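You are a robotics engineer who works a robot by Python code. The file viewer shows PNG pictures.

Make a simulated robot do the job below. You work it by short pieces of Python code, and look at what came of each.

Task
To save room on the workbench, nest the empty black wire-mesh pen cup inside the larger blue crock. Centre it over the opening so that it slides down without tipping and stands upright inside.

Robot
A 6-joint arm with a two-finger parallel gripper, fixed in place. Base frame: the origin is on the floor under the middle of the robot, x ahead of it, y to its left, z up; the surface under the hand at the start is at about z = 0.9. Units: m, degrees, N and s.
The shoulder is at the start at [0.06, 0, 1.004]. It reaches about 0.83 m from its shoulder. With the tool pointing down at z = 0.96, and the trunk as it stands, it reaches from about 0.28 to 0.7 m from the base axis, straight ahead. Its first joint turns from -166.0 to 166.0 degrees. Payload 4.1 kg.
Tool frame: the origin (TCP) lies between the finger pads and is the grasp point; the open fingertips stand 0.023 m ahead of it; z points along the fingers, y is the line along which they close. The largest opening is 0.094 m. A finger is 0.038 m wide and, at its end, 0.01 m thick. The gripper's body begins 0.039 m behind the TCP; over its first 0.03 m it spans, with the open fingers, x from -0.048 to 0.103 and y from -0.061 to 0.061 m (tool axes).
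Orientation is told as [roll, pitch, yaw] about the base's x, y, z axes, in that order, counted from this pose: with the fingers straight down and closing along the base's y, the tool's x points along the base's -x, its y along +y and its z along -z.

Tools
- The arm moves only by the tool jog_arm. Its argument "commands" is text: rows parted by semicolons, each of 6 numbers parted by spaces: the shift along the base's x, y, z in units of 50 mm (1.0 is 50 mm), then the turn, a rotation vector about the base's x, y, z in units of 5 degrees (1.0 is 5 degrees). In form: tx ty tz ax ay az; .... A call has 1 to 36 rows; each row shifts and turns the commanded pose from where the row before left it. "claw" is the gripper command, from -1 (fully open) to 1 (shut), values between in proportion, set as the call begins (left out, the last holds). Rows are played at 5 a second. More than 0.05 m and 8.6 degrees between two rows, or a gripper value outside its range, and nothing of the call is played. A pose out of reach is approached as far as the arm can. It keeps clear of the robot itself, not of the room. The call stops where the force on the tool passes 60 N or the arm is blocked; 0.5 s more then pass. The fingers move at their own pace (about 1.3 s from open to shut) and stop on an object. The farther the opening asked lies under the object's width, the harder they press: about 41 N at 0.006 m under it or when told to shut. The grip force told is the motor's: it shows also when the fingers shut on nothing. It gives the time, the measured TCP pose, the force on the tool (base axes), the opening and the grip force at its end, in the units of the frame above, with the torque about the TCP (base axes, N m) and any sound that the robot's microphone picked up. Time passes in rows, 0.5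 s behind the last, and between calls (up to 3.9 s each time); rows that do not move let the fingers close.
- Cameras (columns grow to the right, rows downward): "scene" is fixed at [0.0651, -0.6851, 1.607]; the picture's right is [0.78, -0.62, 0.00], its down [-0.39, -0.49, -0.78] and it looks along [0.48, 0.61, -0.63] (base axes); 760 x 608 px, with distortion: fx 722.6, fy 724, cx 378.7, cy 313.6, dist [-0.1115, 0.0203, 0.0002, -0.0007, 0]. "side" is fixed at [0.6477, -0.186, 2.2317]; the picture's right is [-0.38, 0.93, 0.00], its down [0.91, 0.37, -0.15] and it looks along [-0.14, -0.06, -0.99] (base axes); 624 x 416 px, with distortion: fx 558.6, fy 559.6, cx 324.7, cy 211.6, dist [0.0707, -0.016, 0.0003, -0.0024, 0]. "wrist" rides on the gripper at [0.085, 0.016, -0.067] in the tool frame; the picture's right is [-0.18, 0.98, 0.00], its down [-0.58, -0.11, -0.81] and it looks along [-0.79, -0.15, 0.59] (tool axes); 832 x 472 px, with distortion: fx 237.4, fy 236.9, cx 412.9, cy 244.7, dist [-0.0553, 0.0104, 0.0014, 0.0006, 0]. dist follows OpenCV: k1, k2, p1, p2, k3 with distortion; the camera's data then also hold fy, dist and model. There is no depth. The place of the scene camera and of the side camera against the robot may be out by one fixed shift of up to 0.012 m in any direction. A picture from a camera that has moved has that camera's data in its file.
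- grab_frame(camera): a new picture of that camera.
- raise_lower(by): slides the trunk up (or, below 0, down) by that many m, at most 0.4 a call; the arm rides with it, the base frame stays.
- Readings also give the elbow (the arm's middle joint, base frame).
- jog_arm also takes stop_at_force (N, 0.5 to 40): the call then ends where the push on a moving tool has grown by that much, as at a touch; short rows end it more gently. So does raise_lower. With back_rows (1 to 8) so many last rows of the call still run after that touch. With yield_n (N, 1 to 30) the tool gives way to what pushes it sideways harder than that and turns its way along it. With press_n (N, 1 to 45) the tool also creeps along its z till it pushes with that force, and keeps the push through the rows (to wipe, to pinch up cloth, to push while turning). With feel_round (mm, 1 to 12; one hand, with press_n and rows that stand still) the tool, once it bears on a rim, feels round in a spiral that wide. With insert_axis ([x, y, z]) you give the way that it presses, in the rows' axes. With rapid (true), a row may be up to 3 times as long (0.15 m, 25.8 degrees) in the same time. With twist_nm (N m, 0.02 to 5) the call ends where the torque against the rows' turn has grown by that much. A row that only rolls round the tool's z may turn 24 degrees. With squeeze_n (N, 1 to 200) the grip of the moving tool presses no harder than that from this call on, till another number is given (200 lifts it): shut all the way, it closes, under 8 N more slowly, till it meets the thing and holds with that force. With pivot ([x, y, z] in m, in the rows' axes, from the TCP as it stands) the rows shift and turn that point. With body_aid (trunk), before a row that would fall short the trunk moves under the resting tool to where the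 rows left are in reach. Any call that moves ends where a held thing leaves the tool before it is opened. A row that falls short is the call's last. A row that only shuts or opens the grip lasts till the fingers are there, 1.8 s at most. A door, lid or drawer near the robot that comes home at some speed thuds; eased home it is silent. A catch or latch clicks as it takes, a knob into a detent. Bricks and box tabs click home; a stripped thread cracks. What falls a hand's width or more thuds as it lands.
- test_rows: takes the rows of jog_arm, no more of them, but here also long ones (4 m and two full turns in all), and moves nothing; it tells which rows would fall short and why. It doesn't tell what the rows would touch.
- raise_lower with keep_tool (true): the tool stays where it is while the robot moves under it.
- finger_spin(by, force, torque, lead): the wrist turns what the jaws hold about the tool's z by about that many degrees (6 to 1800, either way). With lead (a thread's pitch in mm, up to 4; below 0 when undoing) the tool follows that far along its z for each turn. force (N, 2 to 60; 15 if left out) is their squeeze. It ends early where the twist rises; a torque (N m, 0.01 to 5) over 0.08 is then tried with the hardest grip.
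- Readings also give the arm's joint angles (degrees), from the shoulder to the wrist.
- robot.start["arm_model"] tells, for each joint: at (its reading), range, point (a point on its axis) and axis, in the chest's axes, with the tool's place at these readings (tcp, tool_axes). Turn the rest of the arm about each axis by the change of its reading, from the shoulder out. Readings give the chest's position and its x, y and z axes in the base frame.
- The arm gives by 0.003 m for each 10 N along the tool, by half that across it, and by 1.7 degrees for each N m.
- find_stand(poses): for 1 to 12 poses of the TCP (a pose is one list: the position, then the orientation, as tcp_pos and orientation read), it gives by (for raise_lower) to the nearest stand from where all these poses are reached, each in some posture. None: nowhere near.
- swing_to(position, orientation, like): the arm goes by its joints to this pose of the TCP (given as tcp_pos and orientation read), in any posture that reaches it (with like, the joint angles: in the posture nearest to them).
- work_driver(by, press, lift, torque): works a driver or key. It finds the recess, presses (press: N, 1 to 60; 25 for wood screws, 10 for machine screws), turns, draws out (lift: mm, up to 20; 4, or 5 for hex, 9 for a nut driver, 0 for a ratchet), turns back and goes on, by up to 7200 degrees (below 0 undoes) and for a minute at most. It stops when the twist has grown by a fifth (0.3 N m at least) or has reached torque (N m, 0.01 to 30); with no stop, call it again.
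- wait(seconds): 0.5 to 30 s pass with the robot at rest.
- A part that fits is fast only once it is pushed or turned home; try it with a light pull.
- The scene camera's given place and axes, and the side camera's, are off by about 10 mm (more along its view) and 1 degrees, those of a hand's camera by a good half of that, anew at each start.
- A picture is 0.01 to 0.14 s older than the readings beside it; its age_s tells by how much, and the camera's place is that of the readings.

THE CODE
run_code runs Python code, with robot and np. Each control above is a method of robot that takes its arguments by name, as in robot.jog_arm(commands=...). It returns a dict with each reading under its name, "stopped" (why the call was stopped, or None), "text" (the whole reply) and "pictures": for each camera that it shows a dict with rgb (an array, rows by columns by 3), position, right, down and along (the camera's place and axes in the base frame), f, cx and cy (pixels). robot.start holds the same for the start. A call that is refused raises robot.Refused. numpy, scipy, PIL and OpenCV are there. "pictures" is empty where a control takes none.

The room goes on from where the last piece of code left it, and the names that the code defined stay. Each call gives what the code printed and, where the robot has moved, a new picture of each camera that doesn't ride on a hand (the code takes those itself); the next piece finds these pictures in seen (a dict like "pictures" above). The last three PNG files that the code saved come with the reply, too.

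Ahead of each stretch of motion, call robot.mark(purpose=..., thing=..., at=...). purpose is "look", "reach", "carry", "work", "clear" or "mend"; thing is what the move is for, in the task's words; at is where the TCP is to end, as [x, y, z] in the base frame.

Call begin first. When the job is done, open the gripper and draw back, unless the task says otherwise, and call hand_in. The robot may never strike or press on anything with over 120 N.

Request:
begin()

```text
The code runs in /workdir/runs/start0.
time_s: 0.0
tcp_pos: [0.3452, -0.2322, 1.2047]
orientation: [0.0, 0.1, -0.1]
contact_force: [0.3, -0.2, 0.3]
wrist_torque: [0.0, -0.01, 0.01]
finger_gap: 0.094
grasp_force: 0.1
joint angles: [39.1, -0.3, 0.0, 85.4, 0.0, 94.9, -39.1]
elbow: [0.087, -0.0213, 1.3153]
trunk travel left (down, up): [-0.434, 0.156]
chest position: [0.0001, -0.0004, 1.0045]
chest axes: [[1.0, -0.0002, 0.0], [0.0002, 1.0, 0.0], [0.0, 0.0, 1.0]]
at 0 s; pictures: scene, side
```

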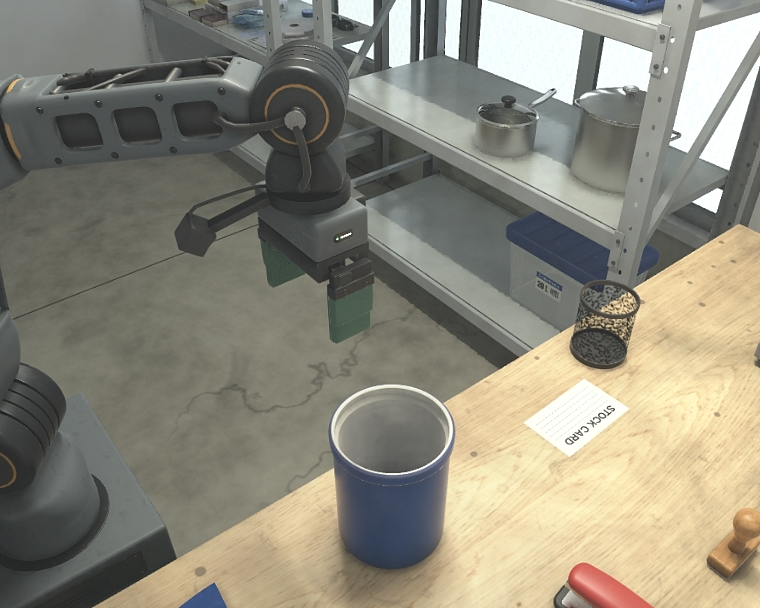

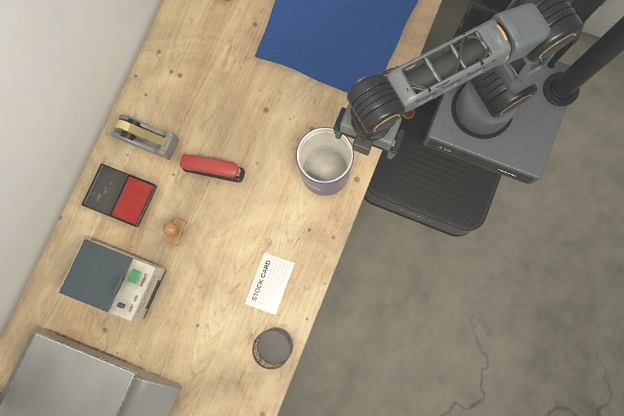

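```python
import cv2, numpy as np
from PIL import Image
print(robot.start.keys())
print(robot.start['arm_model'])
P=robot.start['pictures']
for k,v in P.items():
    print(k,{a:b for a,b in v.items() if a!='rgb'})
w=robot.grab_frame(camera='wrist')
print(w['text'])
W0=w['pictures']['wrist']
print({a:b for a,b in W0.items() if a!='rgb'})
Image.fromarray(W0['rgb']).save('w0.png')
def crop(p,box,s,name):
    im=Image.fromarray(p['rgb']).crop(box)
    im.resize((im.width*s,im.height*s),Image.BICUBIC).save(name)
crop(P['scene'],(550,260,670,380),8,'a.png')
crop(P['scene'],(310,370,480,580),5,'b.png')
```

```text
dict_keys(['stopped', 'text', 'time_s', 'tcp_pos', 'orientation', 'contact_force', 'wrist_torque', 'finger_gap', 'grasp_force', 'joint angles', 'elbow', 'trunk travel left (down, up)', 'chest position', 'chest axes', 'pictures', 'arm_model'])
{'at': [39.13, -0.3, 0.0, 85.38, 0.0, 94.92, -39.12], 'range': [[-164.0, 164.0], [-84.0, 118.0], [0.0, 0.0], [2.0, 147.0], [-164.0, 164.0], [-115.0, 115.0], [-172.0, 172.0]], 'point': [[0.06, 0.0, -0.1608], [0.06, 0.0, 0.0001], [0.0596, 0.0003, 0.0937], [0.0868, -0.0218, 0.3124], [0.1677, -0.0877, 0.3578], [0.3448, -0.2317, 0.3774], [0.3448, -0.2317, 0.3074]], 'axis': [[0.0, 0.0, -1.0], [0.6311, 0.7757, 0.0], [0.0, 0.0, 0.0], [0.6311, 0.7757, 0.0], [0.7729, -0.6288, 0.0858], [0.6311, 0.7757, -0.0001], [0.0, -0.0001, -1.0]], 'slides': [False, False, False, False, False, False, False], 'tcp': [0.3448, -0.2317, 0.2004], 'tool_axes': [[-1.0, 0.0002, 0.0], [0.0002, 1.0, -0.0001], [0.0, -0.0001, -1.0]]}
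scene {'position': array([ 0.0651, -0.6851,  1.607 ]), 'right': array([ 0.7844, -0.6203,  0.    ]), 'down': array([-0.3888, -0.4916, -0.7792]), 'along': array([ 0.4834,  0.6112, -0.6267]), 'f': 722.6, 'cx': 378.7, 'cy': 313.6, 'fy': 724.0, 'dist': array([-0.1115,  0.0203,  0.0002, -0.0007,  0.    ]), 'model': 'radial', 'age_s': 0.115}
wrist {'position': array([ 0.2601, -0.2147,  1.2717]), 'right': array([1.836e-01, 9.830e-01, 6.000e-04]), 'down': array([ 0.5806, -0.109 ,  0.8068]), 'along': array([ 0.7932, -0.1477, -0.5908]), 'f': 237.4, 'cx': 412.9, 'cy': 244.7, 'fy': 236.9, 'dist': array([-0.0553,  0.0104,  0.0014,  0.0006,  0.    ]), 'model': 'radial', 'age_s': 0.093}
side {'position': array([ 0.6477, -0.186 ,  2.2317]), 'right': array([-0.3791,  0.9254,  0.    ]), 'down': array([ 0.9144,  0.3746, -0.1533]), 'along': array([-0.1418, -0.0581, -0.9882]), 'f': 558.6, 'cx': 324.7, 'cy': 211.6, 'fy': 559.6, 'dist': array([ 0.0707, -0.016 ,  0.0003, -0.0024,  0.    ]), 'model': 'radial', 'age_s': 0.12}
taken
{'position': array([ 0.2601, -0.2147,  1.2717]), 'right': array([1.836e-01, 9.830e-01, 6.000e-04]), 'down': array([ 0.5806, -0.109 ,  0.8068]), 'along': array([ 0.7932, -0.1477, -0.5908]), 'f': 237.4, 'cx': 412.9, 'cy': 244.7, 'fy': 236.9, 'dist': array([-0.0553,  0.0104,  0.0014,  0.0006,  0.    ]), 'model': 'radial', 'age_s': 0.093}
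at 0 s; pictures: w0.png, a.png, b.png
```

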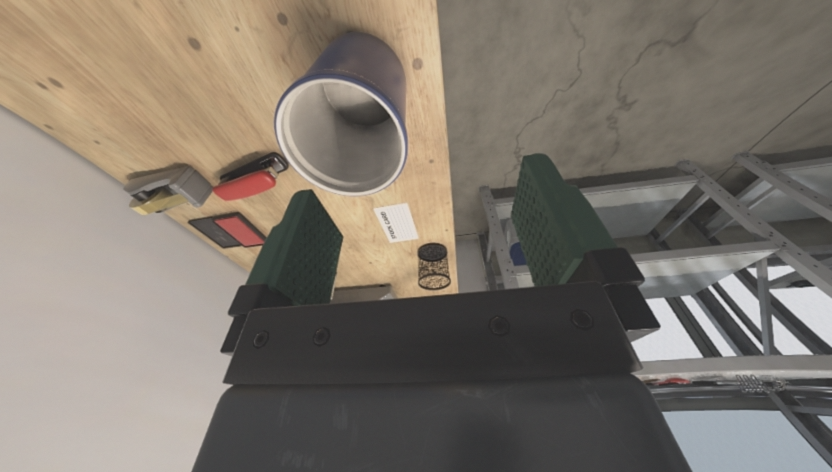

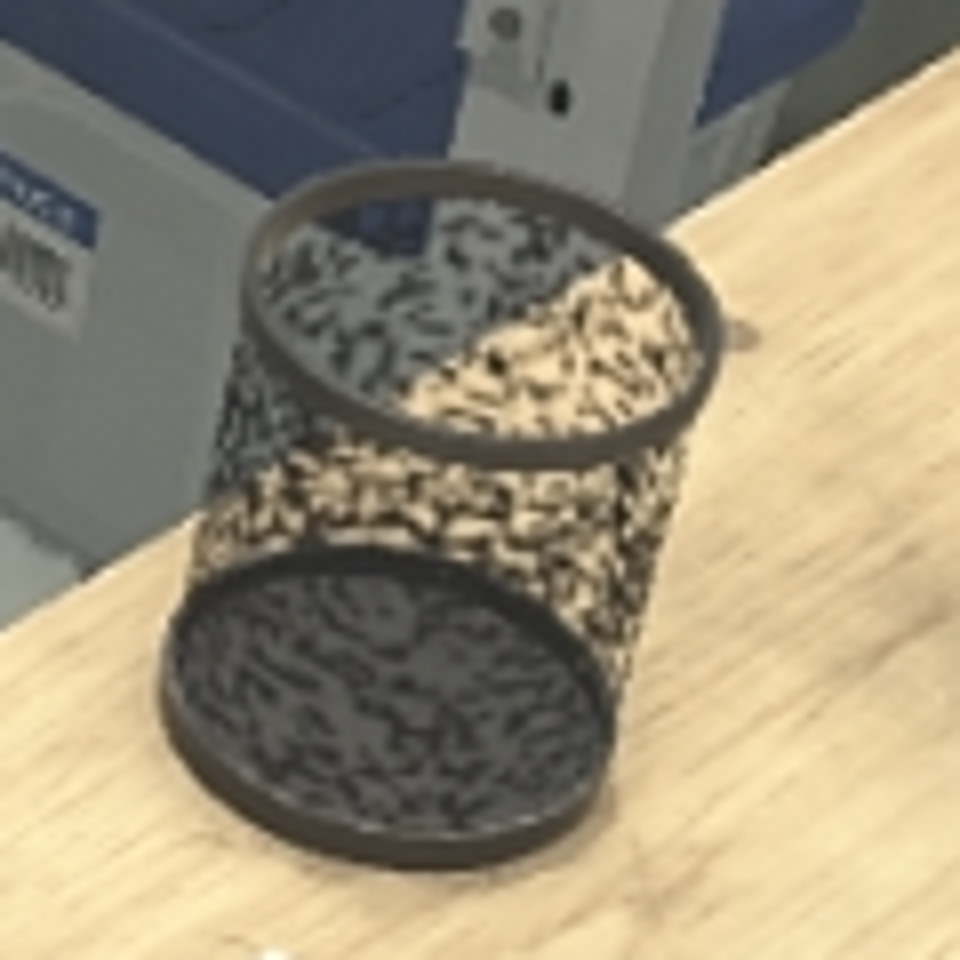

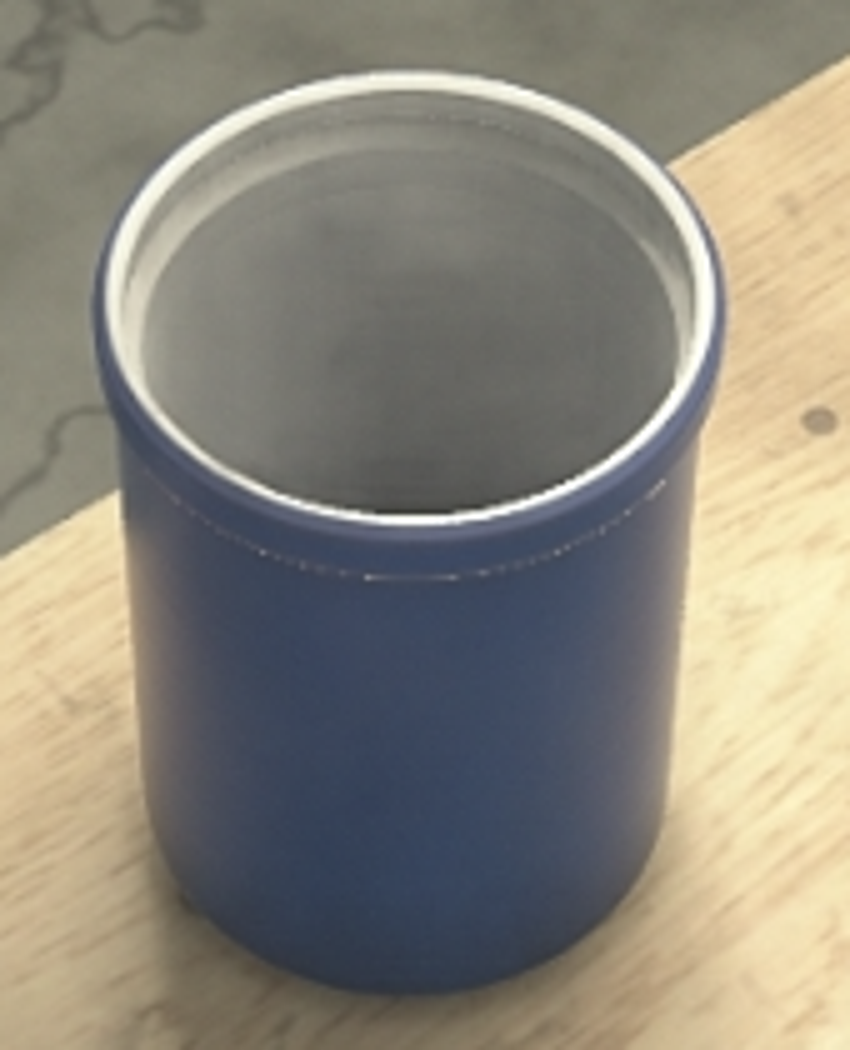

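```python
crop(P['side'],(285,115,375,205),10,'a.png')
crop(P['side'],(240,315,305,380),14,'b.png')
crop(W0,(260,20,440,210),5,'c.png')
```

```text
at 0 s; pictures: a.png, b.png, c.png
```

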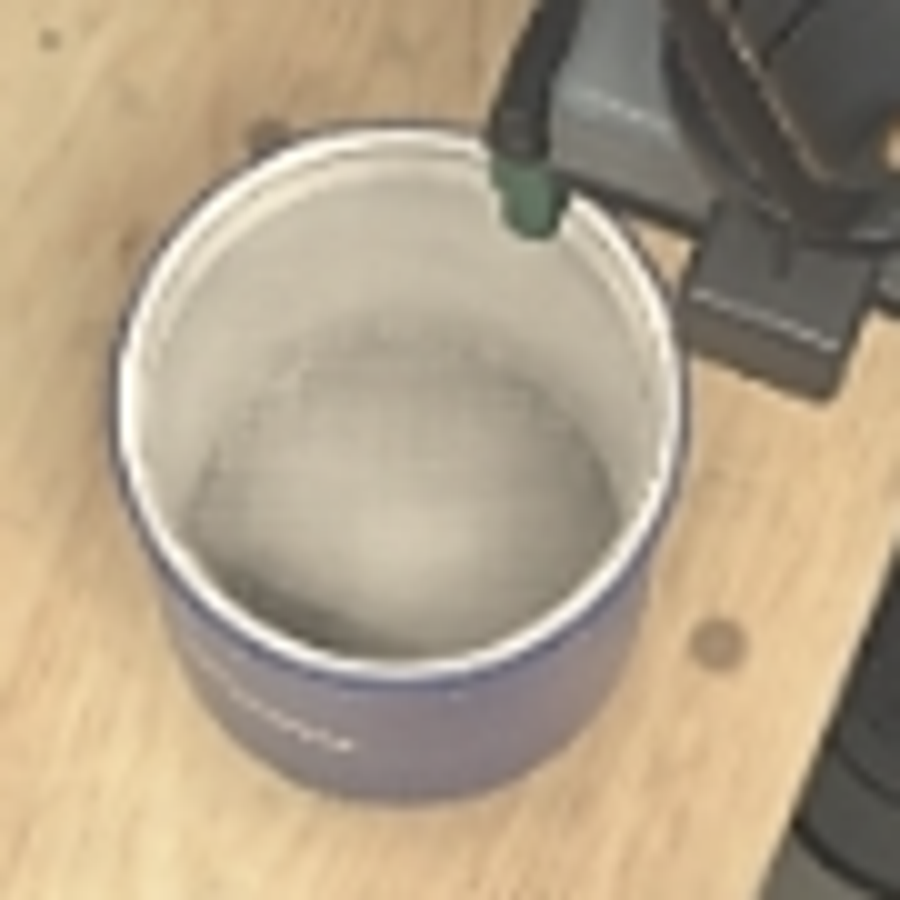

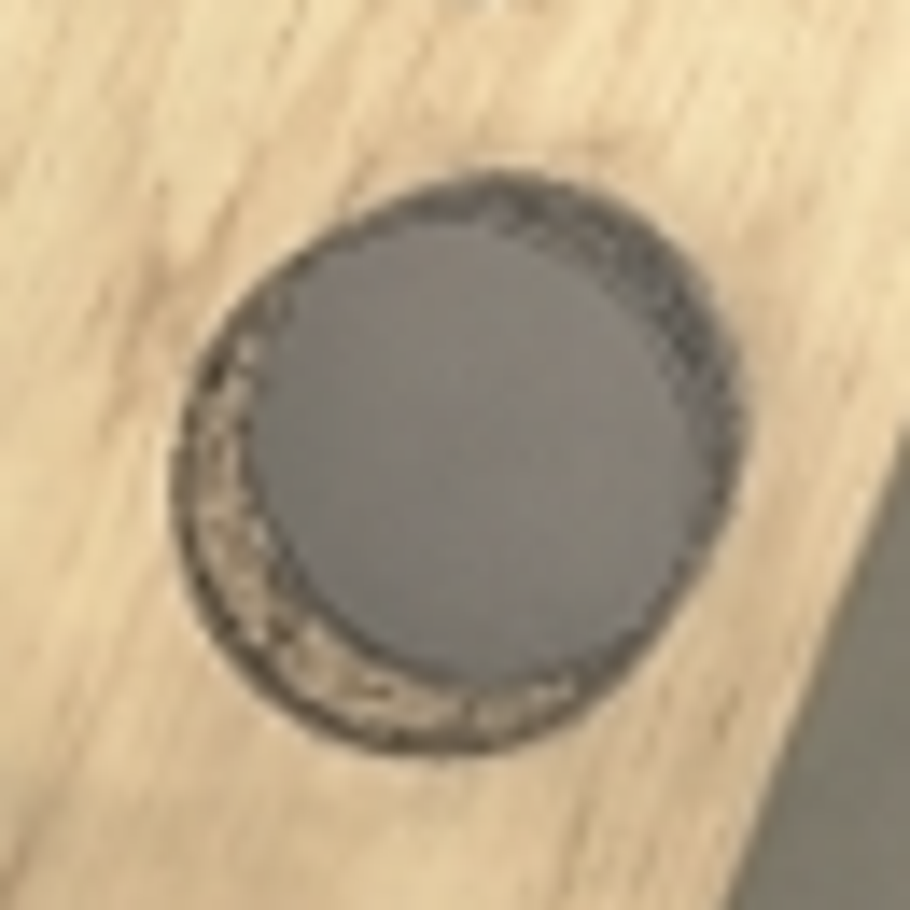

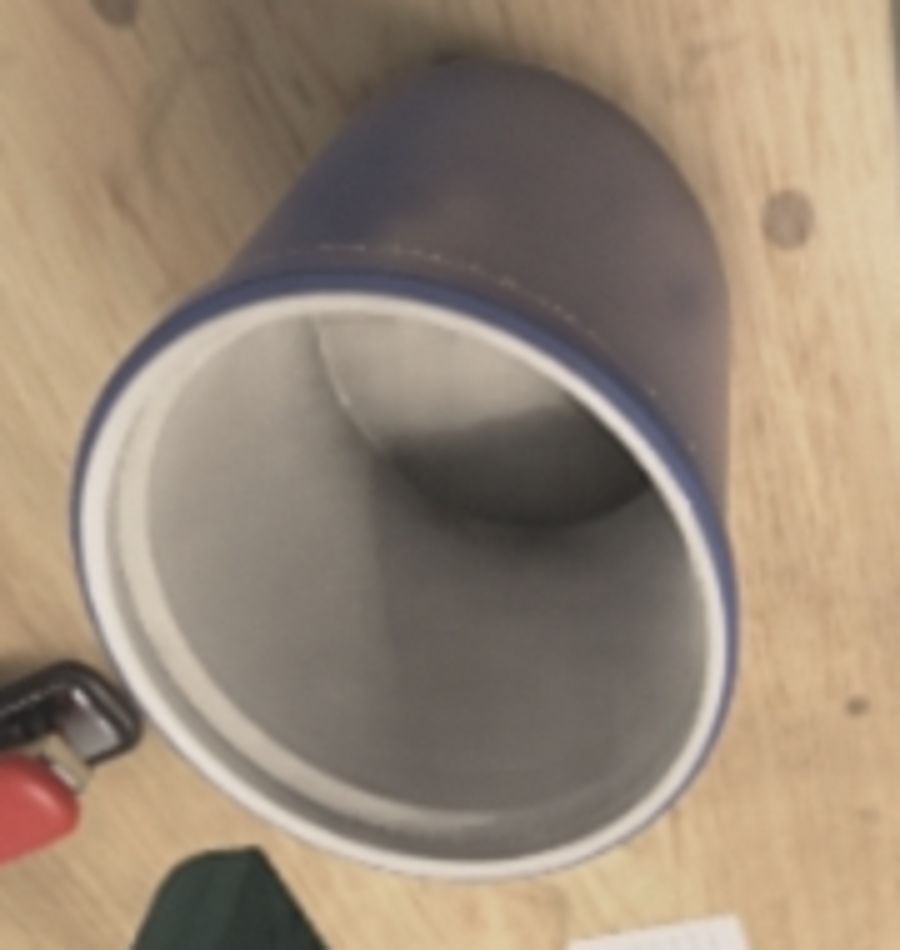

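```python
from scipy.optimize import least_squares
from scipy.spatial.transform import Rotation as Rot
def K(p): return np.array([[p['f'],0,p['cx']],[0,p['fy'],p['cy']],[0,0,1.]])
def Rm(p): return np.array([p['right'],p['down'],p['along']])
def proj(p,X):
    X=np.atleast_2d(X).astype(float)
    c=(X-p['position'])@Rm(p).T
    uv,_=cv2.projectPoints(c,np.zeros(3),np.zeros(3),K(p),np.array(p['dist'],float))
    return uv[:,0]
def ray(p,uv):
    uv=np.atleast_2d(uv).astype(float)
    n=cv2.undistortPointsIter(uv[:,None],K(p),np.array(p['dist'],float),None,None,(3,50,1e-9))[:,0]
    d=np.c_[n,np.ones(len(n))]@Rm(p)
    return d/np.linalg.norm(d,axis=1)[:,None]
def onz(p,uv,z):
    d=ray(p,uv); t=(z-p['position'][2])/d[:,2]
    return p['position']+d*t[:,None]
def tri(obs):
    A=np.zeros((3,3));b=np.zeros(3)
    for p,uv in obs:
        d=ray(p,uv)[0];M=np.eye(3)-np.outer(d,d);A+=M;b+=M@p['position']
    X=np.linalg.solve(A,b)
    return X,[np.round(proj(p,X)[0]-uv,1) for p,uv in obs]
def fitc(X):
    A=np.c_[2*X[:,:2],np.ones(len(X))];s=np.linalg.lstsq(A,(X[:,:2]**2).sum(1),rcond=None)[0]
    r=np.sqrt(s[2]+s[0]**2+s[1]**2)
    return np.round([s[0],s[1],r,np.std(np.linalg.norm(X[:,:2]-s[:2],axis=1))],4)
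def un(pts,o,s): return (np.array(pts,float)+0.5)/s-0.5+np.array(o)
S0,T0=P['scene'],P['side']
# centre line of white rim
cr_s=un([(405,80),(250,118),(150,205),(114,305),(150,415),(250,490),(410,520),(560,490),(670,405),(707,300),(665,195),(560,115)],(310,370),5)
cr_t=un([(400,138),(250,177),(160,270),(128,390),(165,530),(260,625),(400,667),(540,625),(640,520),(672,400),(640,275)],(285,115),10)
cr_w=un([(340,300),(200,333),(120,420),(92,520),(120,650),(210,770),(340,848),(480,868),(620,828),(700,730),(717,630),(680,510),(590,400),(470,325)],(260,20),5)
for z in (1.02,1.04,1.05,1.06,1.07,1.08):
    print(z,fitc(onz(S0,cr_s,z)),fitc(onz(T0,cr_t,z)),fitc(onz(W0,cr_w,z)))
cu_s=un([(430,178),(320,195),(252,270),(290,365),(400,430),(540,455),(660,425),(710,345),(660,255),(560,200)],(550,260),8)
cu_t=un([(182,480),(215,610),(310,715),(440,745),(580,700),(680,590),(712,470),(670,340),(570,245),(440,208),(300,265),(215,360)],(240,315),14)
for z in (.98,.99,1.0,1.01):
    print(z,fitc(onz(S0,cu_s,z)),fitc(onz(T0,cu_t,z)))
crop(W0,(365,195,465,300),9,'a.png')
crop(S0,(510,340,640,470),7,'b.png')
crop(T0,(235,240,325,330),10,'c.png')
```

```text
1.02 [ 0.4065 -0.2758  0.0639  0.0008] [ 0.3547 -0.3065  0.0605  0.0004] [ 0.3947 -0.3232  0.0705  0.0004]
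1.04 [ 0.3948 -0.2897  0.0618  0.0007] [ 0.3595 -0.3045  0.0595  0.0004] [ 0.384  -0.3146  0.0649  0.0004]
1.05 [ 0.389  -0.2967  0.0607  0.0007] [ 0.3619 -0.3035  0.059   0.0004] [ 0.3787 -0.3102  0.0621  0.0004]
1.06 [ 0.3832 -0.3037  0.0596  0.0007] [ 0.3644 -0.3025  0.0585  0.0004] [ 0.3733 -0.3059  0.0593  0.0004]
1.07 [ 0.3774 -0.3107  0.0585  0.0007] [ 0.3668 -0.3015  0.058   0.0004] [ 3.680e-01 -3.016e-01  5.650e-02  3.000e-04]
1.08 [ 0.3716 -0.3176  0.0574  0.0007] [ 0.3692 -0.3005  0.0575  0.0004] [ 3.626e-01 -2.973e-01  5.370e-02  3.000e-04]
0.98 [ 8.309e-01 -2.525e-01  4.100e-02  3.000e-04] [ 7.903e-01 -2.527e-01  4.030e-02  5.000e-04]
0.99 [ 8.187e-01 -2.594e-01  4.040e-02  3.000e-04] [ 7.892e-01 -2.521e-01  3.990e-02  5.000e-04]
1.0 [ 8.065e-01 -2.663e-01  3.970e-02  3.000e-04] [ 7.880e-01 -2.516e-01  3.960e-02  5.000e-04]
1.01 [ 7.943e-01 -2.732e-01  3.910e-02  3.000e-04] [ 7.869e-01 -2.511e-01  3.930e-02  5.000e-04]
at 0 s; pictures: a.png, b.png, c.png
```

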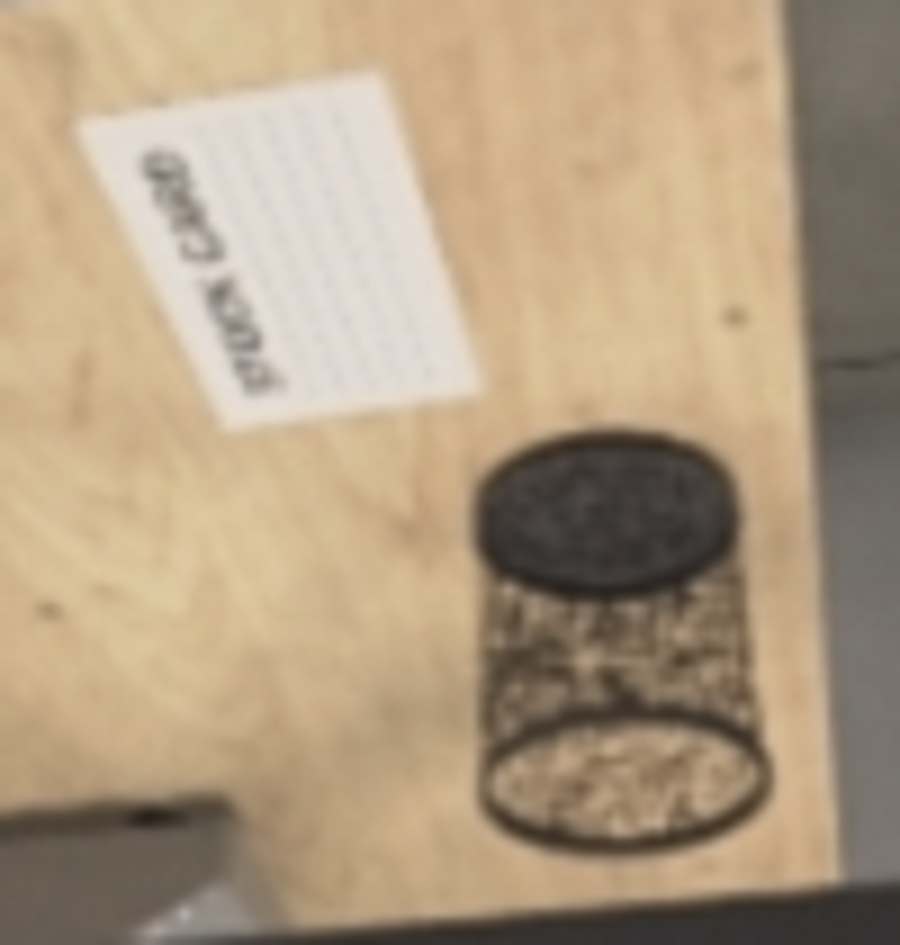

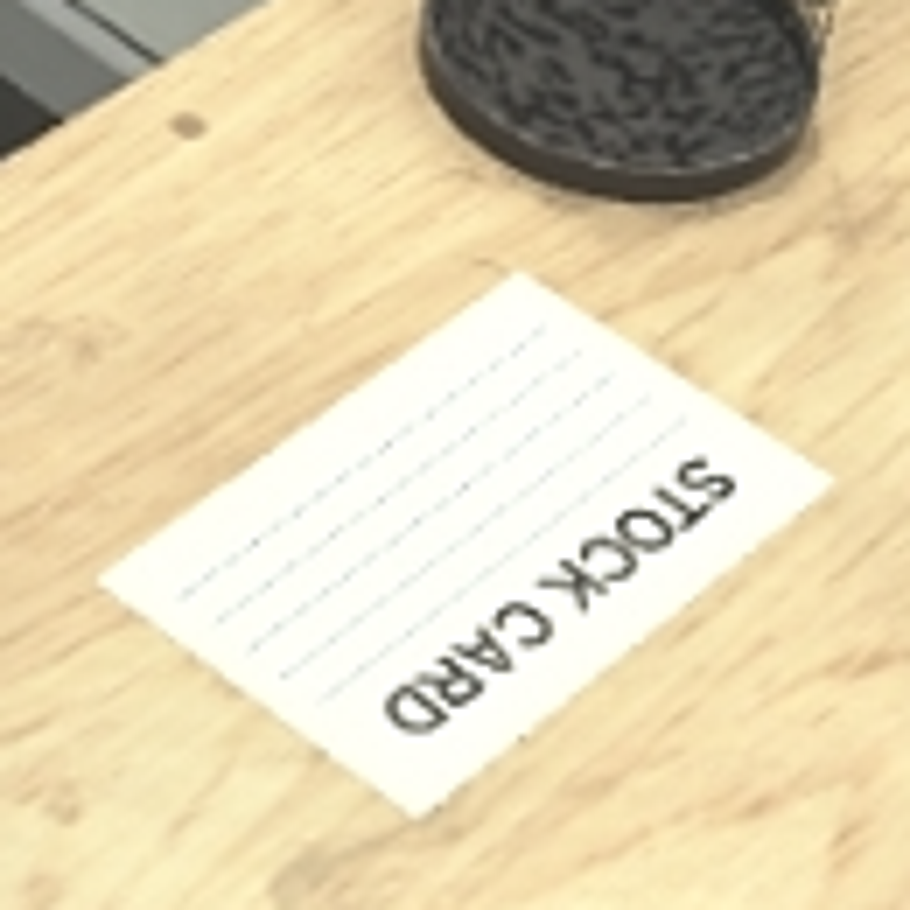

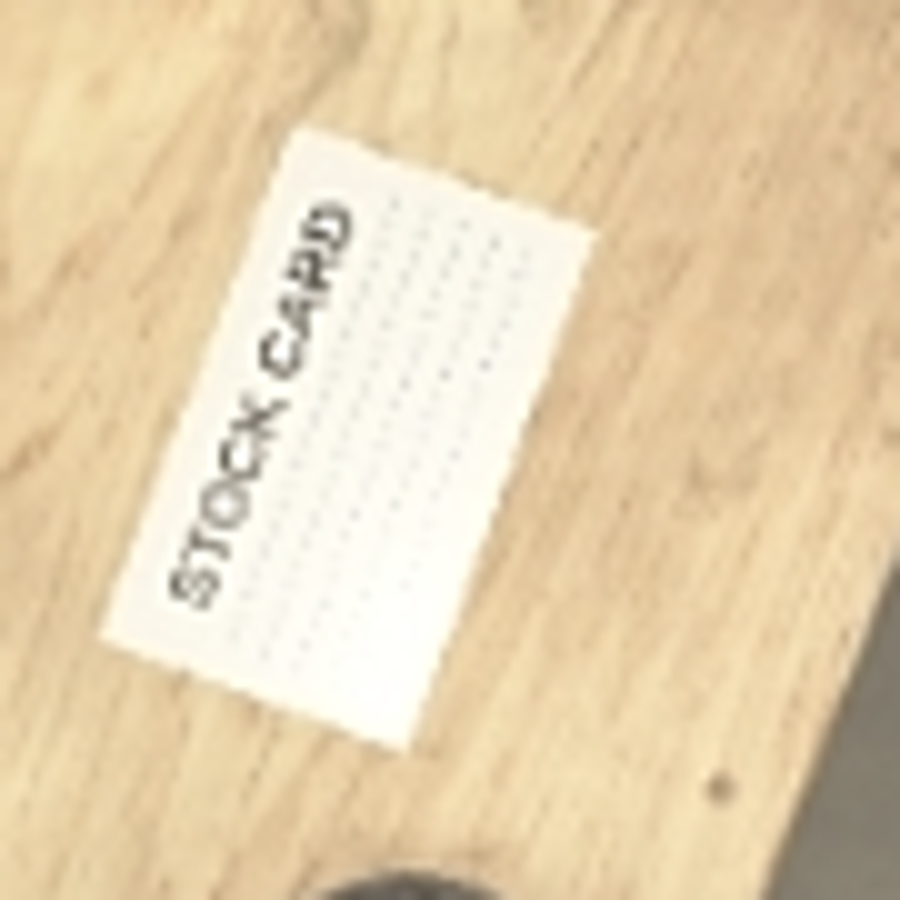

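```python
def cropg(p,box,s,name,g=0.6):
    im=Image.fromarray((255*(p['rgb']/255.)**g).astype(np.uint8)).crop(box)
    im.resize((im.width*s,im.height*s),Image.BICUBIC).save(name)
cropg(S0,(165,150,395,355),5,'a.png')
cropg(W0,(190,130,700,472),3,'b.png')
cropg(T0,(325,65,425,170),10,'c.png')
```

```text
at 0 s; pictures: a.png, b.png, c.png
```

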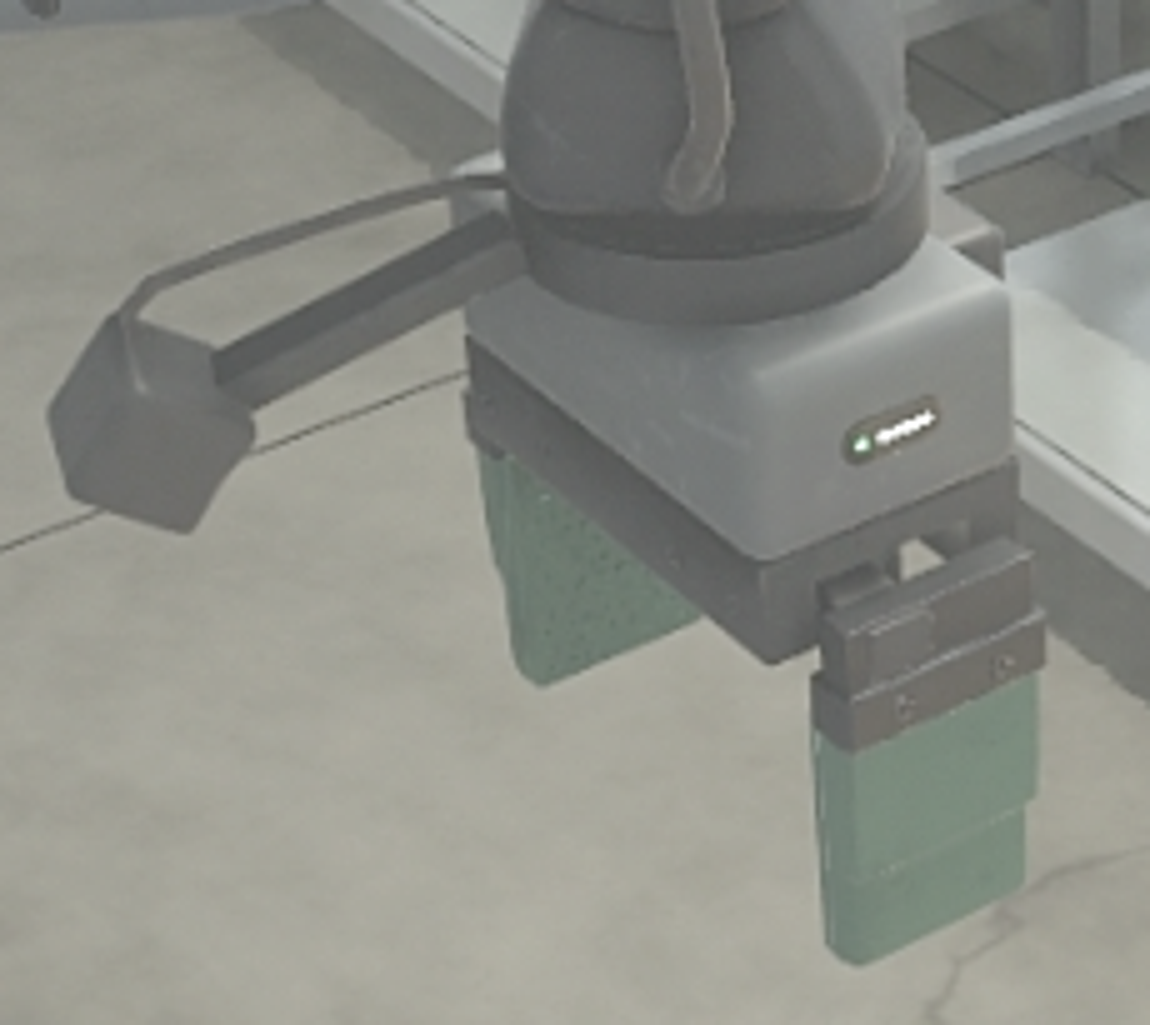

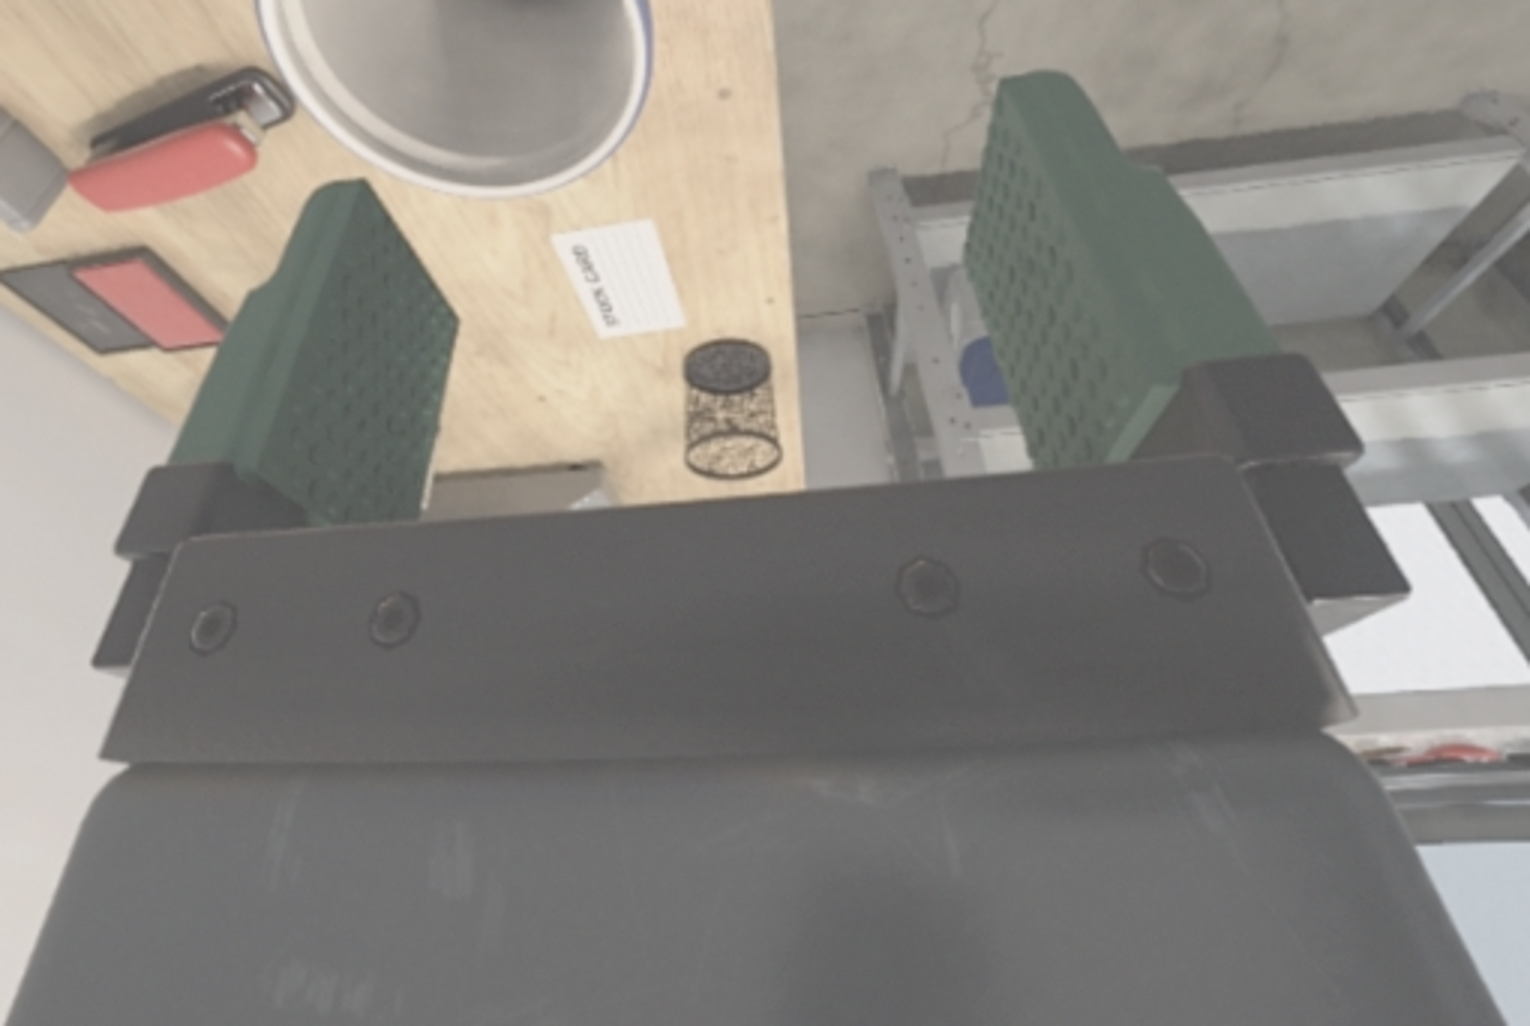

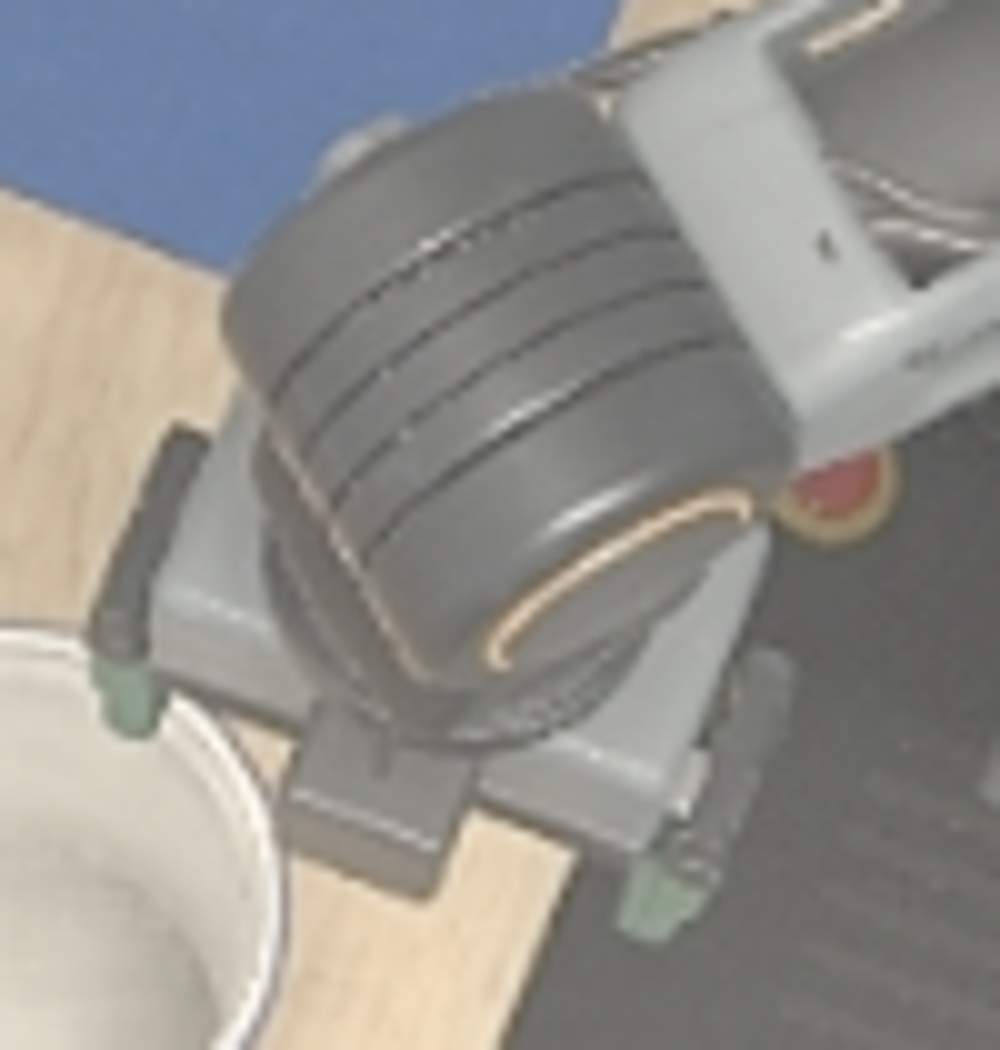

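```python
R0=np.diag([-1.,1,-1])
def toolR(r): return Rot.from_euler('xyz',r['orientation'],degrees=True).as_matrix()@R0
def adj(p,v):
    q=dict(p); R=Rm(p); U,_,Vt=np.linalg.svd(R); R=U@Vt
    q['position']=p['position']+v[:3]@R
    R2=Rot.from_rotvec(v[3:]).as_matrix()@R
    q['right'],q['down'],q['along']=R2
    return q
tcp0=np.array(robot.start['tcp_pos'])
# table points
tp_s=np.vstack([un([(97,580),(520,270),(836,479),(417,820),(188,126)],(510,340),7),un([(820,421)],(310,370),5)])
tp_t=np.vstack([un([(598,235),(405,754),(98,637),(298,122),(721,788)],(235,240),10),un([(718,645)],(285,115),10)])
tp_w=np.vstack([un([(380,70),(487,393),(226,433),(75,122),(736,318)],(365,195),9),un([(789,219)],(260,20),5)])
cu_w=un([(625,714),(540,730),(484,785),(530,833),(620,848),(720,826),(767,775),(715,726)],(365,195),9)
cb_s=un([(162,705),(215,790),(310,848),(430,870),(540,845),(600,785)],(550,260),8) # bottom outer edge
cb_w=un([(485,485),(540,442),(620,428),(700,448),(735,490)],(365,195),9)
cb_t=un([(420,185),(510,170),(620,205),(710,295),(750,420)],(240,315),14)
gs=lambda q:un(q,(165,150),5); gw=lambda q:un(q,(190,130),3)
def circres(p,uv,c,r):
    th=np.linspace(0,2*np.pi,361)
    U=proj(p,np.c_[c[0]+r*np.cos(th),c[1]+r*np.sin(th),np.full(361,c[2])])
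    out=[]
    for u in uv:
        i=np.argmin(((0.5*(U[:-1]+U[1:])-u)**2).sum(1));t=U[i+1]-U[i];t/=np.linalg.norm(t);d=u-U[i]
        out.append(t[0]*d[1]-t[1]*d[0])
    return np.array(out)
def res0(x):
    s,t,w=adj(S0,x[:6]),adj(T0,x[6:12]),adj(W0,x[12:18])
    zt=x[18];cr=x[19:23];cu=x[23:27];rb=x[27];a,b,z1,z2,fw=x[28:33];pts=np.c_[x[33:45].reshape(-1,2),np.full(6,zt)]
    r=[x[:3]/.008,x[3:6]/.012,x[6:9]/.008,x[9:12]/.012,x[12:15]/.004,x[15:18]/.007,[(zt-.9)/.01]]
    for p,u in((s,tp_s),(t,tp_t),(w,tp_w)): r.append((proj(p,pts)-u).ravel()/.4)
    for p,u in((s,cr_s),(t,cr_t),(w,cr_w)): r.append(circres(p,u,cr[:3],cr[3])/.6)
    for p,u in((s,cu_s),(t,cu_t),(w,cu_w)): r.append(circres(p,u,cu[:3],cu[3])/.6)
    for p,u in((s,cb_s),(t,cb_t),(w,cb_w)): r.append(circres(p,u,[cu[0],cu[1],zt+.001],rb)/.6)
    r.append((proj(s,tcp0+np.array([[-a,-b,z1],[-a,-b,z2],[a,-b,z2],[-a,b,z2],[-fw,.047,-.023],[-fw,-.047,-.023]]))-gs([(770,663),(762,570),(1015,455),(468,335),(541,687),(828,945)])).ravel()/1.)
    r.append((proj(w,tcp0+np.array([[-a,-b,z1],[-a,b,z1],[-a,-b,z2],[-a,b,z2],[-fw,-.047,-.023],[fw,-.047,-.023],[-fw,.047,-.023],[fw,.047,-.023]]))-gw([(178,543),(1235,457),(100,757),(1357,715),(363,180),(459,322),(1001,78),(963,265)])).ravel()/1.5)
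    return np.concatenate(r)
x0=np.r_[np.zeros(18),.9,.37,-.303,1.065,.058,.79,-.26,1.0,.04,.04,.026,.047,.039,.055,.017,onz(T0,tp_t,.9)[:,:2].ravel()]
sol=least_squares(res0,x0,x_scale=.01,diff_step=None)
x=sol.x;sd=np.sqrt(np.diag(np.linalg.inv(sol.jac.T@sol.jac)))
np.set_printoptions(precision=4,suppress=True,linewidth=150)
print(sol.cost*2,len(sol.fun))
for n,sl in dict(scene=slice(0,6),side=slice(6,12),wrist=slice(12,18),zt=slice(18,19),crock=slice(19,23),cup=slice(23,28),grip=slice(28,33)).items(): print(n,x[sl],sd[sl])
print(sol.fun[-28:])
X0=x.copy()
```

```text
44981.69173029697 166
scene [ 0.1061 -0.0386 -0.0923  0.0799  0.1409 -0.1203] [0.0031 0.0031 0.0043 0.0039 0.004  0.0033]
side [ 0.0201 -0.0365  0.177   0.0048  0.0375 -0.0418] [0.0039 0.0046 0.0054 0.0045 0.0036 0.0042]
wrist [ 0.0037  0.0094  0.0033 -0.1057  0.0886  0.0037] [0.0005 0.0006 0.0008 0.0031 0.0039 0.0027]
zt [0.8628] [0.0028]
crock [ 0.347  -0.3214  1.0507  0.0598] [0.0008 0.0007 0.0013 0.0004]
cup [ 0.7288 -0.2996  0.9654  0.0367  0.0398] [0.0028 0.0019 0.0022 0.0003 0.0005]
grip [0.0248 0.0465 0.0434 0.0616 0.0224] [0.0005 0.0005 0.0007 0.0007 0.0005]
[ -1.2077   7.3276  -4.1302  11.9009 -13.3469   9.6143   7.8624  20.2944  16.2438   7.8446   4.6541  -2.7178   1.8469   0.9812  -1.7279   2.9231
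  -3.3566  -3.5905   2.8913   6.7209   7.4339   1.0326  10.396    8.1433  -0.3344  -2.523    4.0774   6.9623]
at 0 s; pictures: none, as the robot has not moved
```

```python
print(onz(S0,tp_s,.9),onz(T0,tp_t,.9),onz(W0,tp_w,.9),sep='\n')
def res0(x):
    s,t,w=adj(S0,x[:6]),adj(T0,x[6:12]),adj(W0,x[12:18])
    zt=x[18];cr=x[19:23];cu=x[23:27];rb=x[27];a,b,z1,z2,fw=x[28:33];pts=np.c_[x[33:45].reshape(-1,2),np.full(6,zt)]
    r=[x[:3]/.008,x[3:6]/.012,x[6:9]/.008,x[9:12]/.012,x[12:15]/.004,x[15:18]/.007,[(zt-.9)/.01]]
    for p,u in((s,tp_s[:5]),(t,tp_t),(w,tp_w)): r.append((proj(p,pts[:len(u)])-u).ravel()/.4)
    for p,u in((s,cr_s),(t,cr_t),(w,cr_w)): r.append(circres(p,u,cr[:3],cr[3])/.6)
    for p,u in((s,cu_s),(t,cu_t),(w,cu_w)): r.append(circres(p,u,cu[:3],cu[3])/.6)
    for p,u in((s,cb_s),(t,cb_t),(w,cb_w)): r.append(circres(p,u,[cu[0],cu[1],zt+.001],rb)/.6)
    r.append((proj(s,tcp0+np.array([[-a,-b,z1],[-a,-b,z2],[a,-b,z2],[-a,b,z2],[-fw,.047,-.023],[-fw,-.047,-.023]]))-gs([(770,663),(762,570),(1015,455),(468,335),(541,687),(828,945)])).ravel()/1.)
    r.append((proj(w,tcp0+np.array([[-a,-b,z1],[-a,b,z1],[-a,-b,z2],[-a,b,z2],[-fw,-.047,-.023],[fw,-.047,-.023],[-fw,.047,-.023],[fw,.047,-.023]]))-gw([(178,543),(1235,457),(100,757),(1357,715),(363,180),(459,322),(1001,78),(963,265)])).ravel()/1.5)
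    return np.concatenate(r)
sol=least_squares(res0,x0,x_scale=.01)
x=sol.x;sd=np.sqrt(np.diag(np.linalg.inv(sol.jac.T@sol.jac)))
print(sol.cost*2,len(sol.fun))
for n,sl in dict(scene=slice(0,6),side=slice(6,12),wrist=slice(12,18),zt=slice(18,19),crock=slice(19,23),cup=slice(23,28),grip=slice(28,33)).items(): print(n,x[sl],sd[sl])
print(sol.fun[-28:])
X0=x.copy()
```

```text
[[ 0.6184 -0.2943  0.9   ]
 [ 0.7483 -0.2905  0.9   ]
 [ 0.7509 -0.3677  0.9   ]
 [ 0.6206 -0.3714  0.9   ]
 [ 0.7277 -0.2186  0.9   ]
 [ 0.5295 -0.2915  0.9   ]]
[[ 0.5982 -0.2842  0.9   ]
 [ 0.7263 -0.2791  0.9   ]
 [ 0.7287 -0.3562  0.9   ]
 [ 0.6005 -0.3606  0.9   ]
 [ 0.7057 -0.2077  0.9   ]
 [ 0.3533 -0.2233  0.9   ]]
[[ 0.606  -0.2923  0.9   ]
 [ 0.7343 -0.288   0.9   ]
 [ 0.739  -0.3658  0.9   ]
 [ 0.609  -0.3689  0.9   ]
 [ 0.7138 -0.216   0.9   ]
 [ 0.3619 -0.2275  0.9   ]]
50.25521004523896 164
scene [ 0.0013  0.0117  0.0123 -0.0032  0.008  -0.0022] [0.0026 0.0023 0.0036 0.0035 0.0039 0.0035]
side [-0.005   0.0023  0.0083  0.0031  0.004  -0.0104] [0.0047 0.0055 0.0062 0.0046 0.0038 0.0042]
wrist [-0.0048 -0.0001  0.0054 -0.0056 -0.0066 -0.0048] [0.0005 0.0005 0.0007 0.0032 0.0039 0.0028]
zt [0.8964] [0.0026]
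crock [ 0.3739 -0.3077  1.059   0.0581] [0.0008 0.0007 0.0011 0.0003]
cup [ 0.7966 -0.2624  0.9903  0.0395  0.0404] [0.003  0.0021 0.0022 0.0003 0.0005]
grip [0.0257 0.0466 0.0389 0.0573 0.0188] [0.0005 0.0005 0.0006 0.0006 0.0004]
[-0.3168  0.3883 -0.0558  0.3287  0.4264  1.3143 -0.7292  0.2196 -0.1264  0.1137 -0.973  -1.1858  0.5645  0.6621 -1.0561  0.302  -0.342   0.3198
  0.5292 -0.1463  0.9142 -0.3672  1.0958  0.3982 -0.9684  0.2011 -0.6366 -0.7224]
at 0 s; pictures: none, as the robot has not moved
```

```python
s,t,w=adj(S0,x[:6]),adj(T0,x[6:12]),adj(W0,x[12:18])
fl_w=un([(313,320),(330,385),(375,450),(440,503),(530,527),(600,517),(648,490)],(260,20),5)
fl_t=un([(188,525),(215,450),(290,375),(400,343),(510,370),(585,440),(617,515)],(285,115),10)
st_w=un([(185,385),(150,480),(160,580),(215,690),(310,770),(440,812)],(260,20),5)
so_w=un([(140,410),(118,500),(135,610),(200,720),(310,800),(430,835)],(260,20),5)
c=x[19:21]
for z in(.896,.9,.905,.91,.915,.92,.93):
    print(z,fitc(onz(w,fl_w,z)),np.linalg.norm(onz(w,fl_w,z)[:,:2]-c,axis=1),fitc(onz(t,fl_t,z)))
for z in(1.035,1.04,1.045,1.05):
    print(z,np.linalg.norm(onz(w,st_w,z)[:,:2]-c,axis=1),np.linalg.norm(onz(w,so_w,z)[:,:2]-c,axis=1))
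def onx(p,uv,xx):
    d=ray(p,uv); return p['position']+d*((xx-p['position'][0])/d[:,0])[:,None]
print(onx(w,gw([(1001,78),(1060,72),(1125,158),(1160,168),(1275,352),(1150,388),(1180,375),(1305,357),(1362,452),(1408,592)]),tcp0[0]-.019)-tcp0)
print(onx(s,gs([(860,968),(858,880),(855,752),(853,700),(815,730),(812,678)]),tcp0[0]-.019)-tcp0)
def overlay(p,circs,box,sc,name,g=.8):
    im=(255*(p['rgb']/255.)**g).astype(np.uint8)[box[1]:box[3],box[0]:box[2]]
    im=cv2.resize(im,None,fx=sc,fy=sc,interpolation=cv2.INTER_CUBIC)
    th=np.linspace(0,2*np.pi,90)
    for cx,cy,cz,r in circs:
        U=(proj(p,np.c_[cx+r*np.cos(th),cy+r*np.sin(th),np.full(90,cz)])-box[:2]+.5)*sc-.5
        for u in U: cv2.circle(im,(int(u[0]),int(u[1])),1,(255,0,0),-1)
    Image.fromarray(im).save(name)
overlay(w,[(*c,1.059,.058),(*c,1.041,.053),(*c,.905,.052)],(260,20,440,210),5,'a.png')
overlay(s,[(*c,1.059,.058),(*c,1.041,.053),(*c,.905,.058)],(310,370,480,580),5,'b.png')
for yaw in (0,90):
    print(robot.find_stand(poses=[[.797,-.222,.995,0,0,yaw],[.797,-.222,1.06,0,0,yaw],[.374,-.27,1.2,0,0,yaw],[.374,-.27,1.02,0,0,yaw]])['text'])
print(robot.find_stand(poses=[[.797,-.262,.995,0,0,0]])['text'])
print(robot.find_stand(poses=[[.76,-.25,.995,0,0,70]])['text'])
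```

```text
0.896 [ 0.3768 -0.3105  0.0559  0.0003] [0.0575 0.0594 0.0596 0.0602 0.059  0.0583 0.0576] [ 0.3712 -0.3089  0.0529  0.0001]
0.9 [ 0.3756 -0.3096  0.0553  0.0003] [0.0562 0.0578 0.0576 0.058  0.057  0.0566 0.0563] [ 0.372  -0.3085  0.0527  0.0001]
0.905 [ 0.3741 -0.3084  0.0545  0.0003] [0.0547 0.0557 0.0551 0.0553 0.0545 0.0546 0.0547] [ 0.3731 -0.3081  0.0525  0.0001]
0.91 [ 0.3726 -0.3071  0.0538  0.0003] [0.0532 0.0537 0.0527 0.0526 0.052  0.0525 0.0532] [ 0.3741 -0.3076  0.0523  0.0001]
0.915 [ 0.3711 -0.3059  0.053   0.0003] [0.0518 0.0518 0.0503 0.05   0.0494 0.0505 0.0517] [ 0.3752 -0.3072  0.0521  0.0001]
0.92 [ 0.3695 -0.3047  0.0523  0.0003] [0.0504 0.0498 0.0478 0.0473 0.047  0.0485 0.0503] [ 0.3763 -0.3067  0.0519  0.0001]
0.93 [ 0.3665 -0.3023  0.0508  0.0003] [0.0479 0.0462 0.0431 0.0419 0.042  0.0448 0.0477] [ 0.3784 -0.3059  0.0515  0.0001]
1.035 [0.0533 0.0551 0.0571 0.0607 0.0623 0.0619] [0.0584 0.0614 0.0654 0.0697 0.0708 0.0696]
1.04 [0.0531 0.0537 0.0546 0.057  0.058  0.0577] [0.0576 0.0595 0.0624 0.0657 0.0663 0.0652]
1.045 [0.0531 0.0525 0.0521 0.0534 0.0537 0.0535] [0.057  0.0578 0.0595 0.0618 0.0618 0.0608]
1.05 [0.0532 0.0514 0.0499 0.0498 0.0495 0.0493] [0.0565 0.0563 0.0567 0.0579 0.0573 0.0565]
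[[-0.019   0.0475 -0.0227]
 [-0.019   0.0552 -0.0222]
 [-0.019   0.0566 -0.0037]
 [-0.019   0.0597 -0.0012]
 [-0.019   0.0595  0.0256]
 [-0.019   0.0469  0.0281]
 [-0.019   0.0501  0.027 ]
 [-0.019   0.0618  0.0265]
 [-0.019   0.0615  0.0366]
 [-0.019   0.0585  0.0484]]
[[-0.019  -0.0585 -0.0217]
 [-0.019  -0.0594 -0.0015]
 [-0.019  -0.0607  0.0263]
 [-0.019  -0.0609  0.037 ]
 [-0.019  -0.049   0.0239]
 [-0.019  -0.0491  0.0347]]
by: None
by: None
by: None
by: None
at 0 s; pictures: scene, side, a.png, b.png
```

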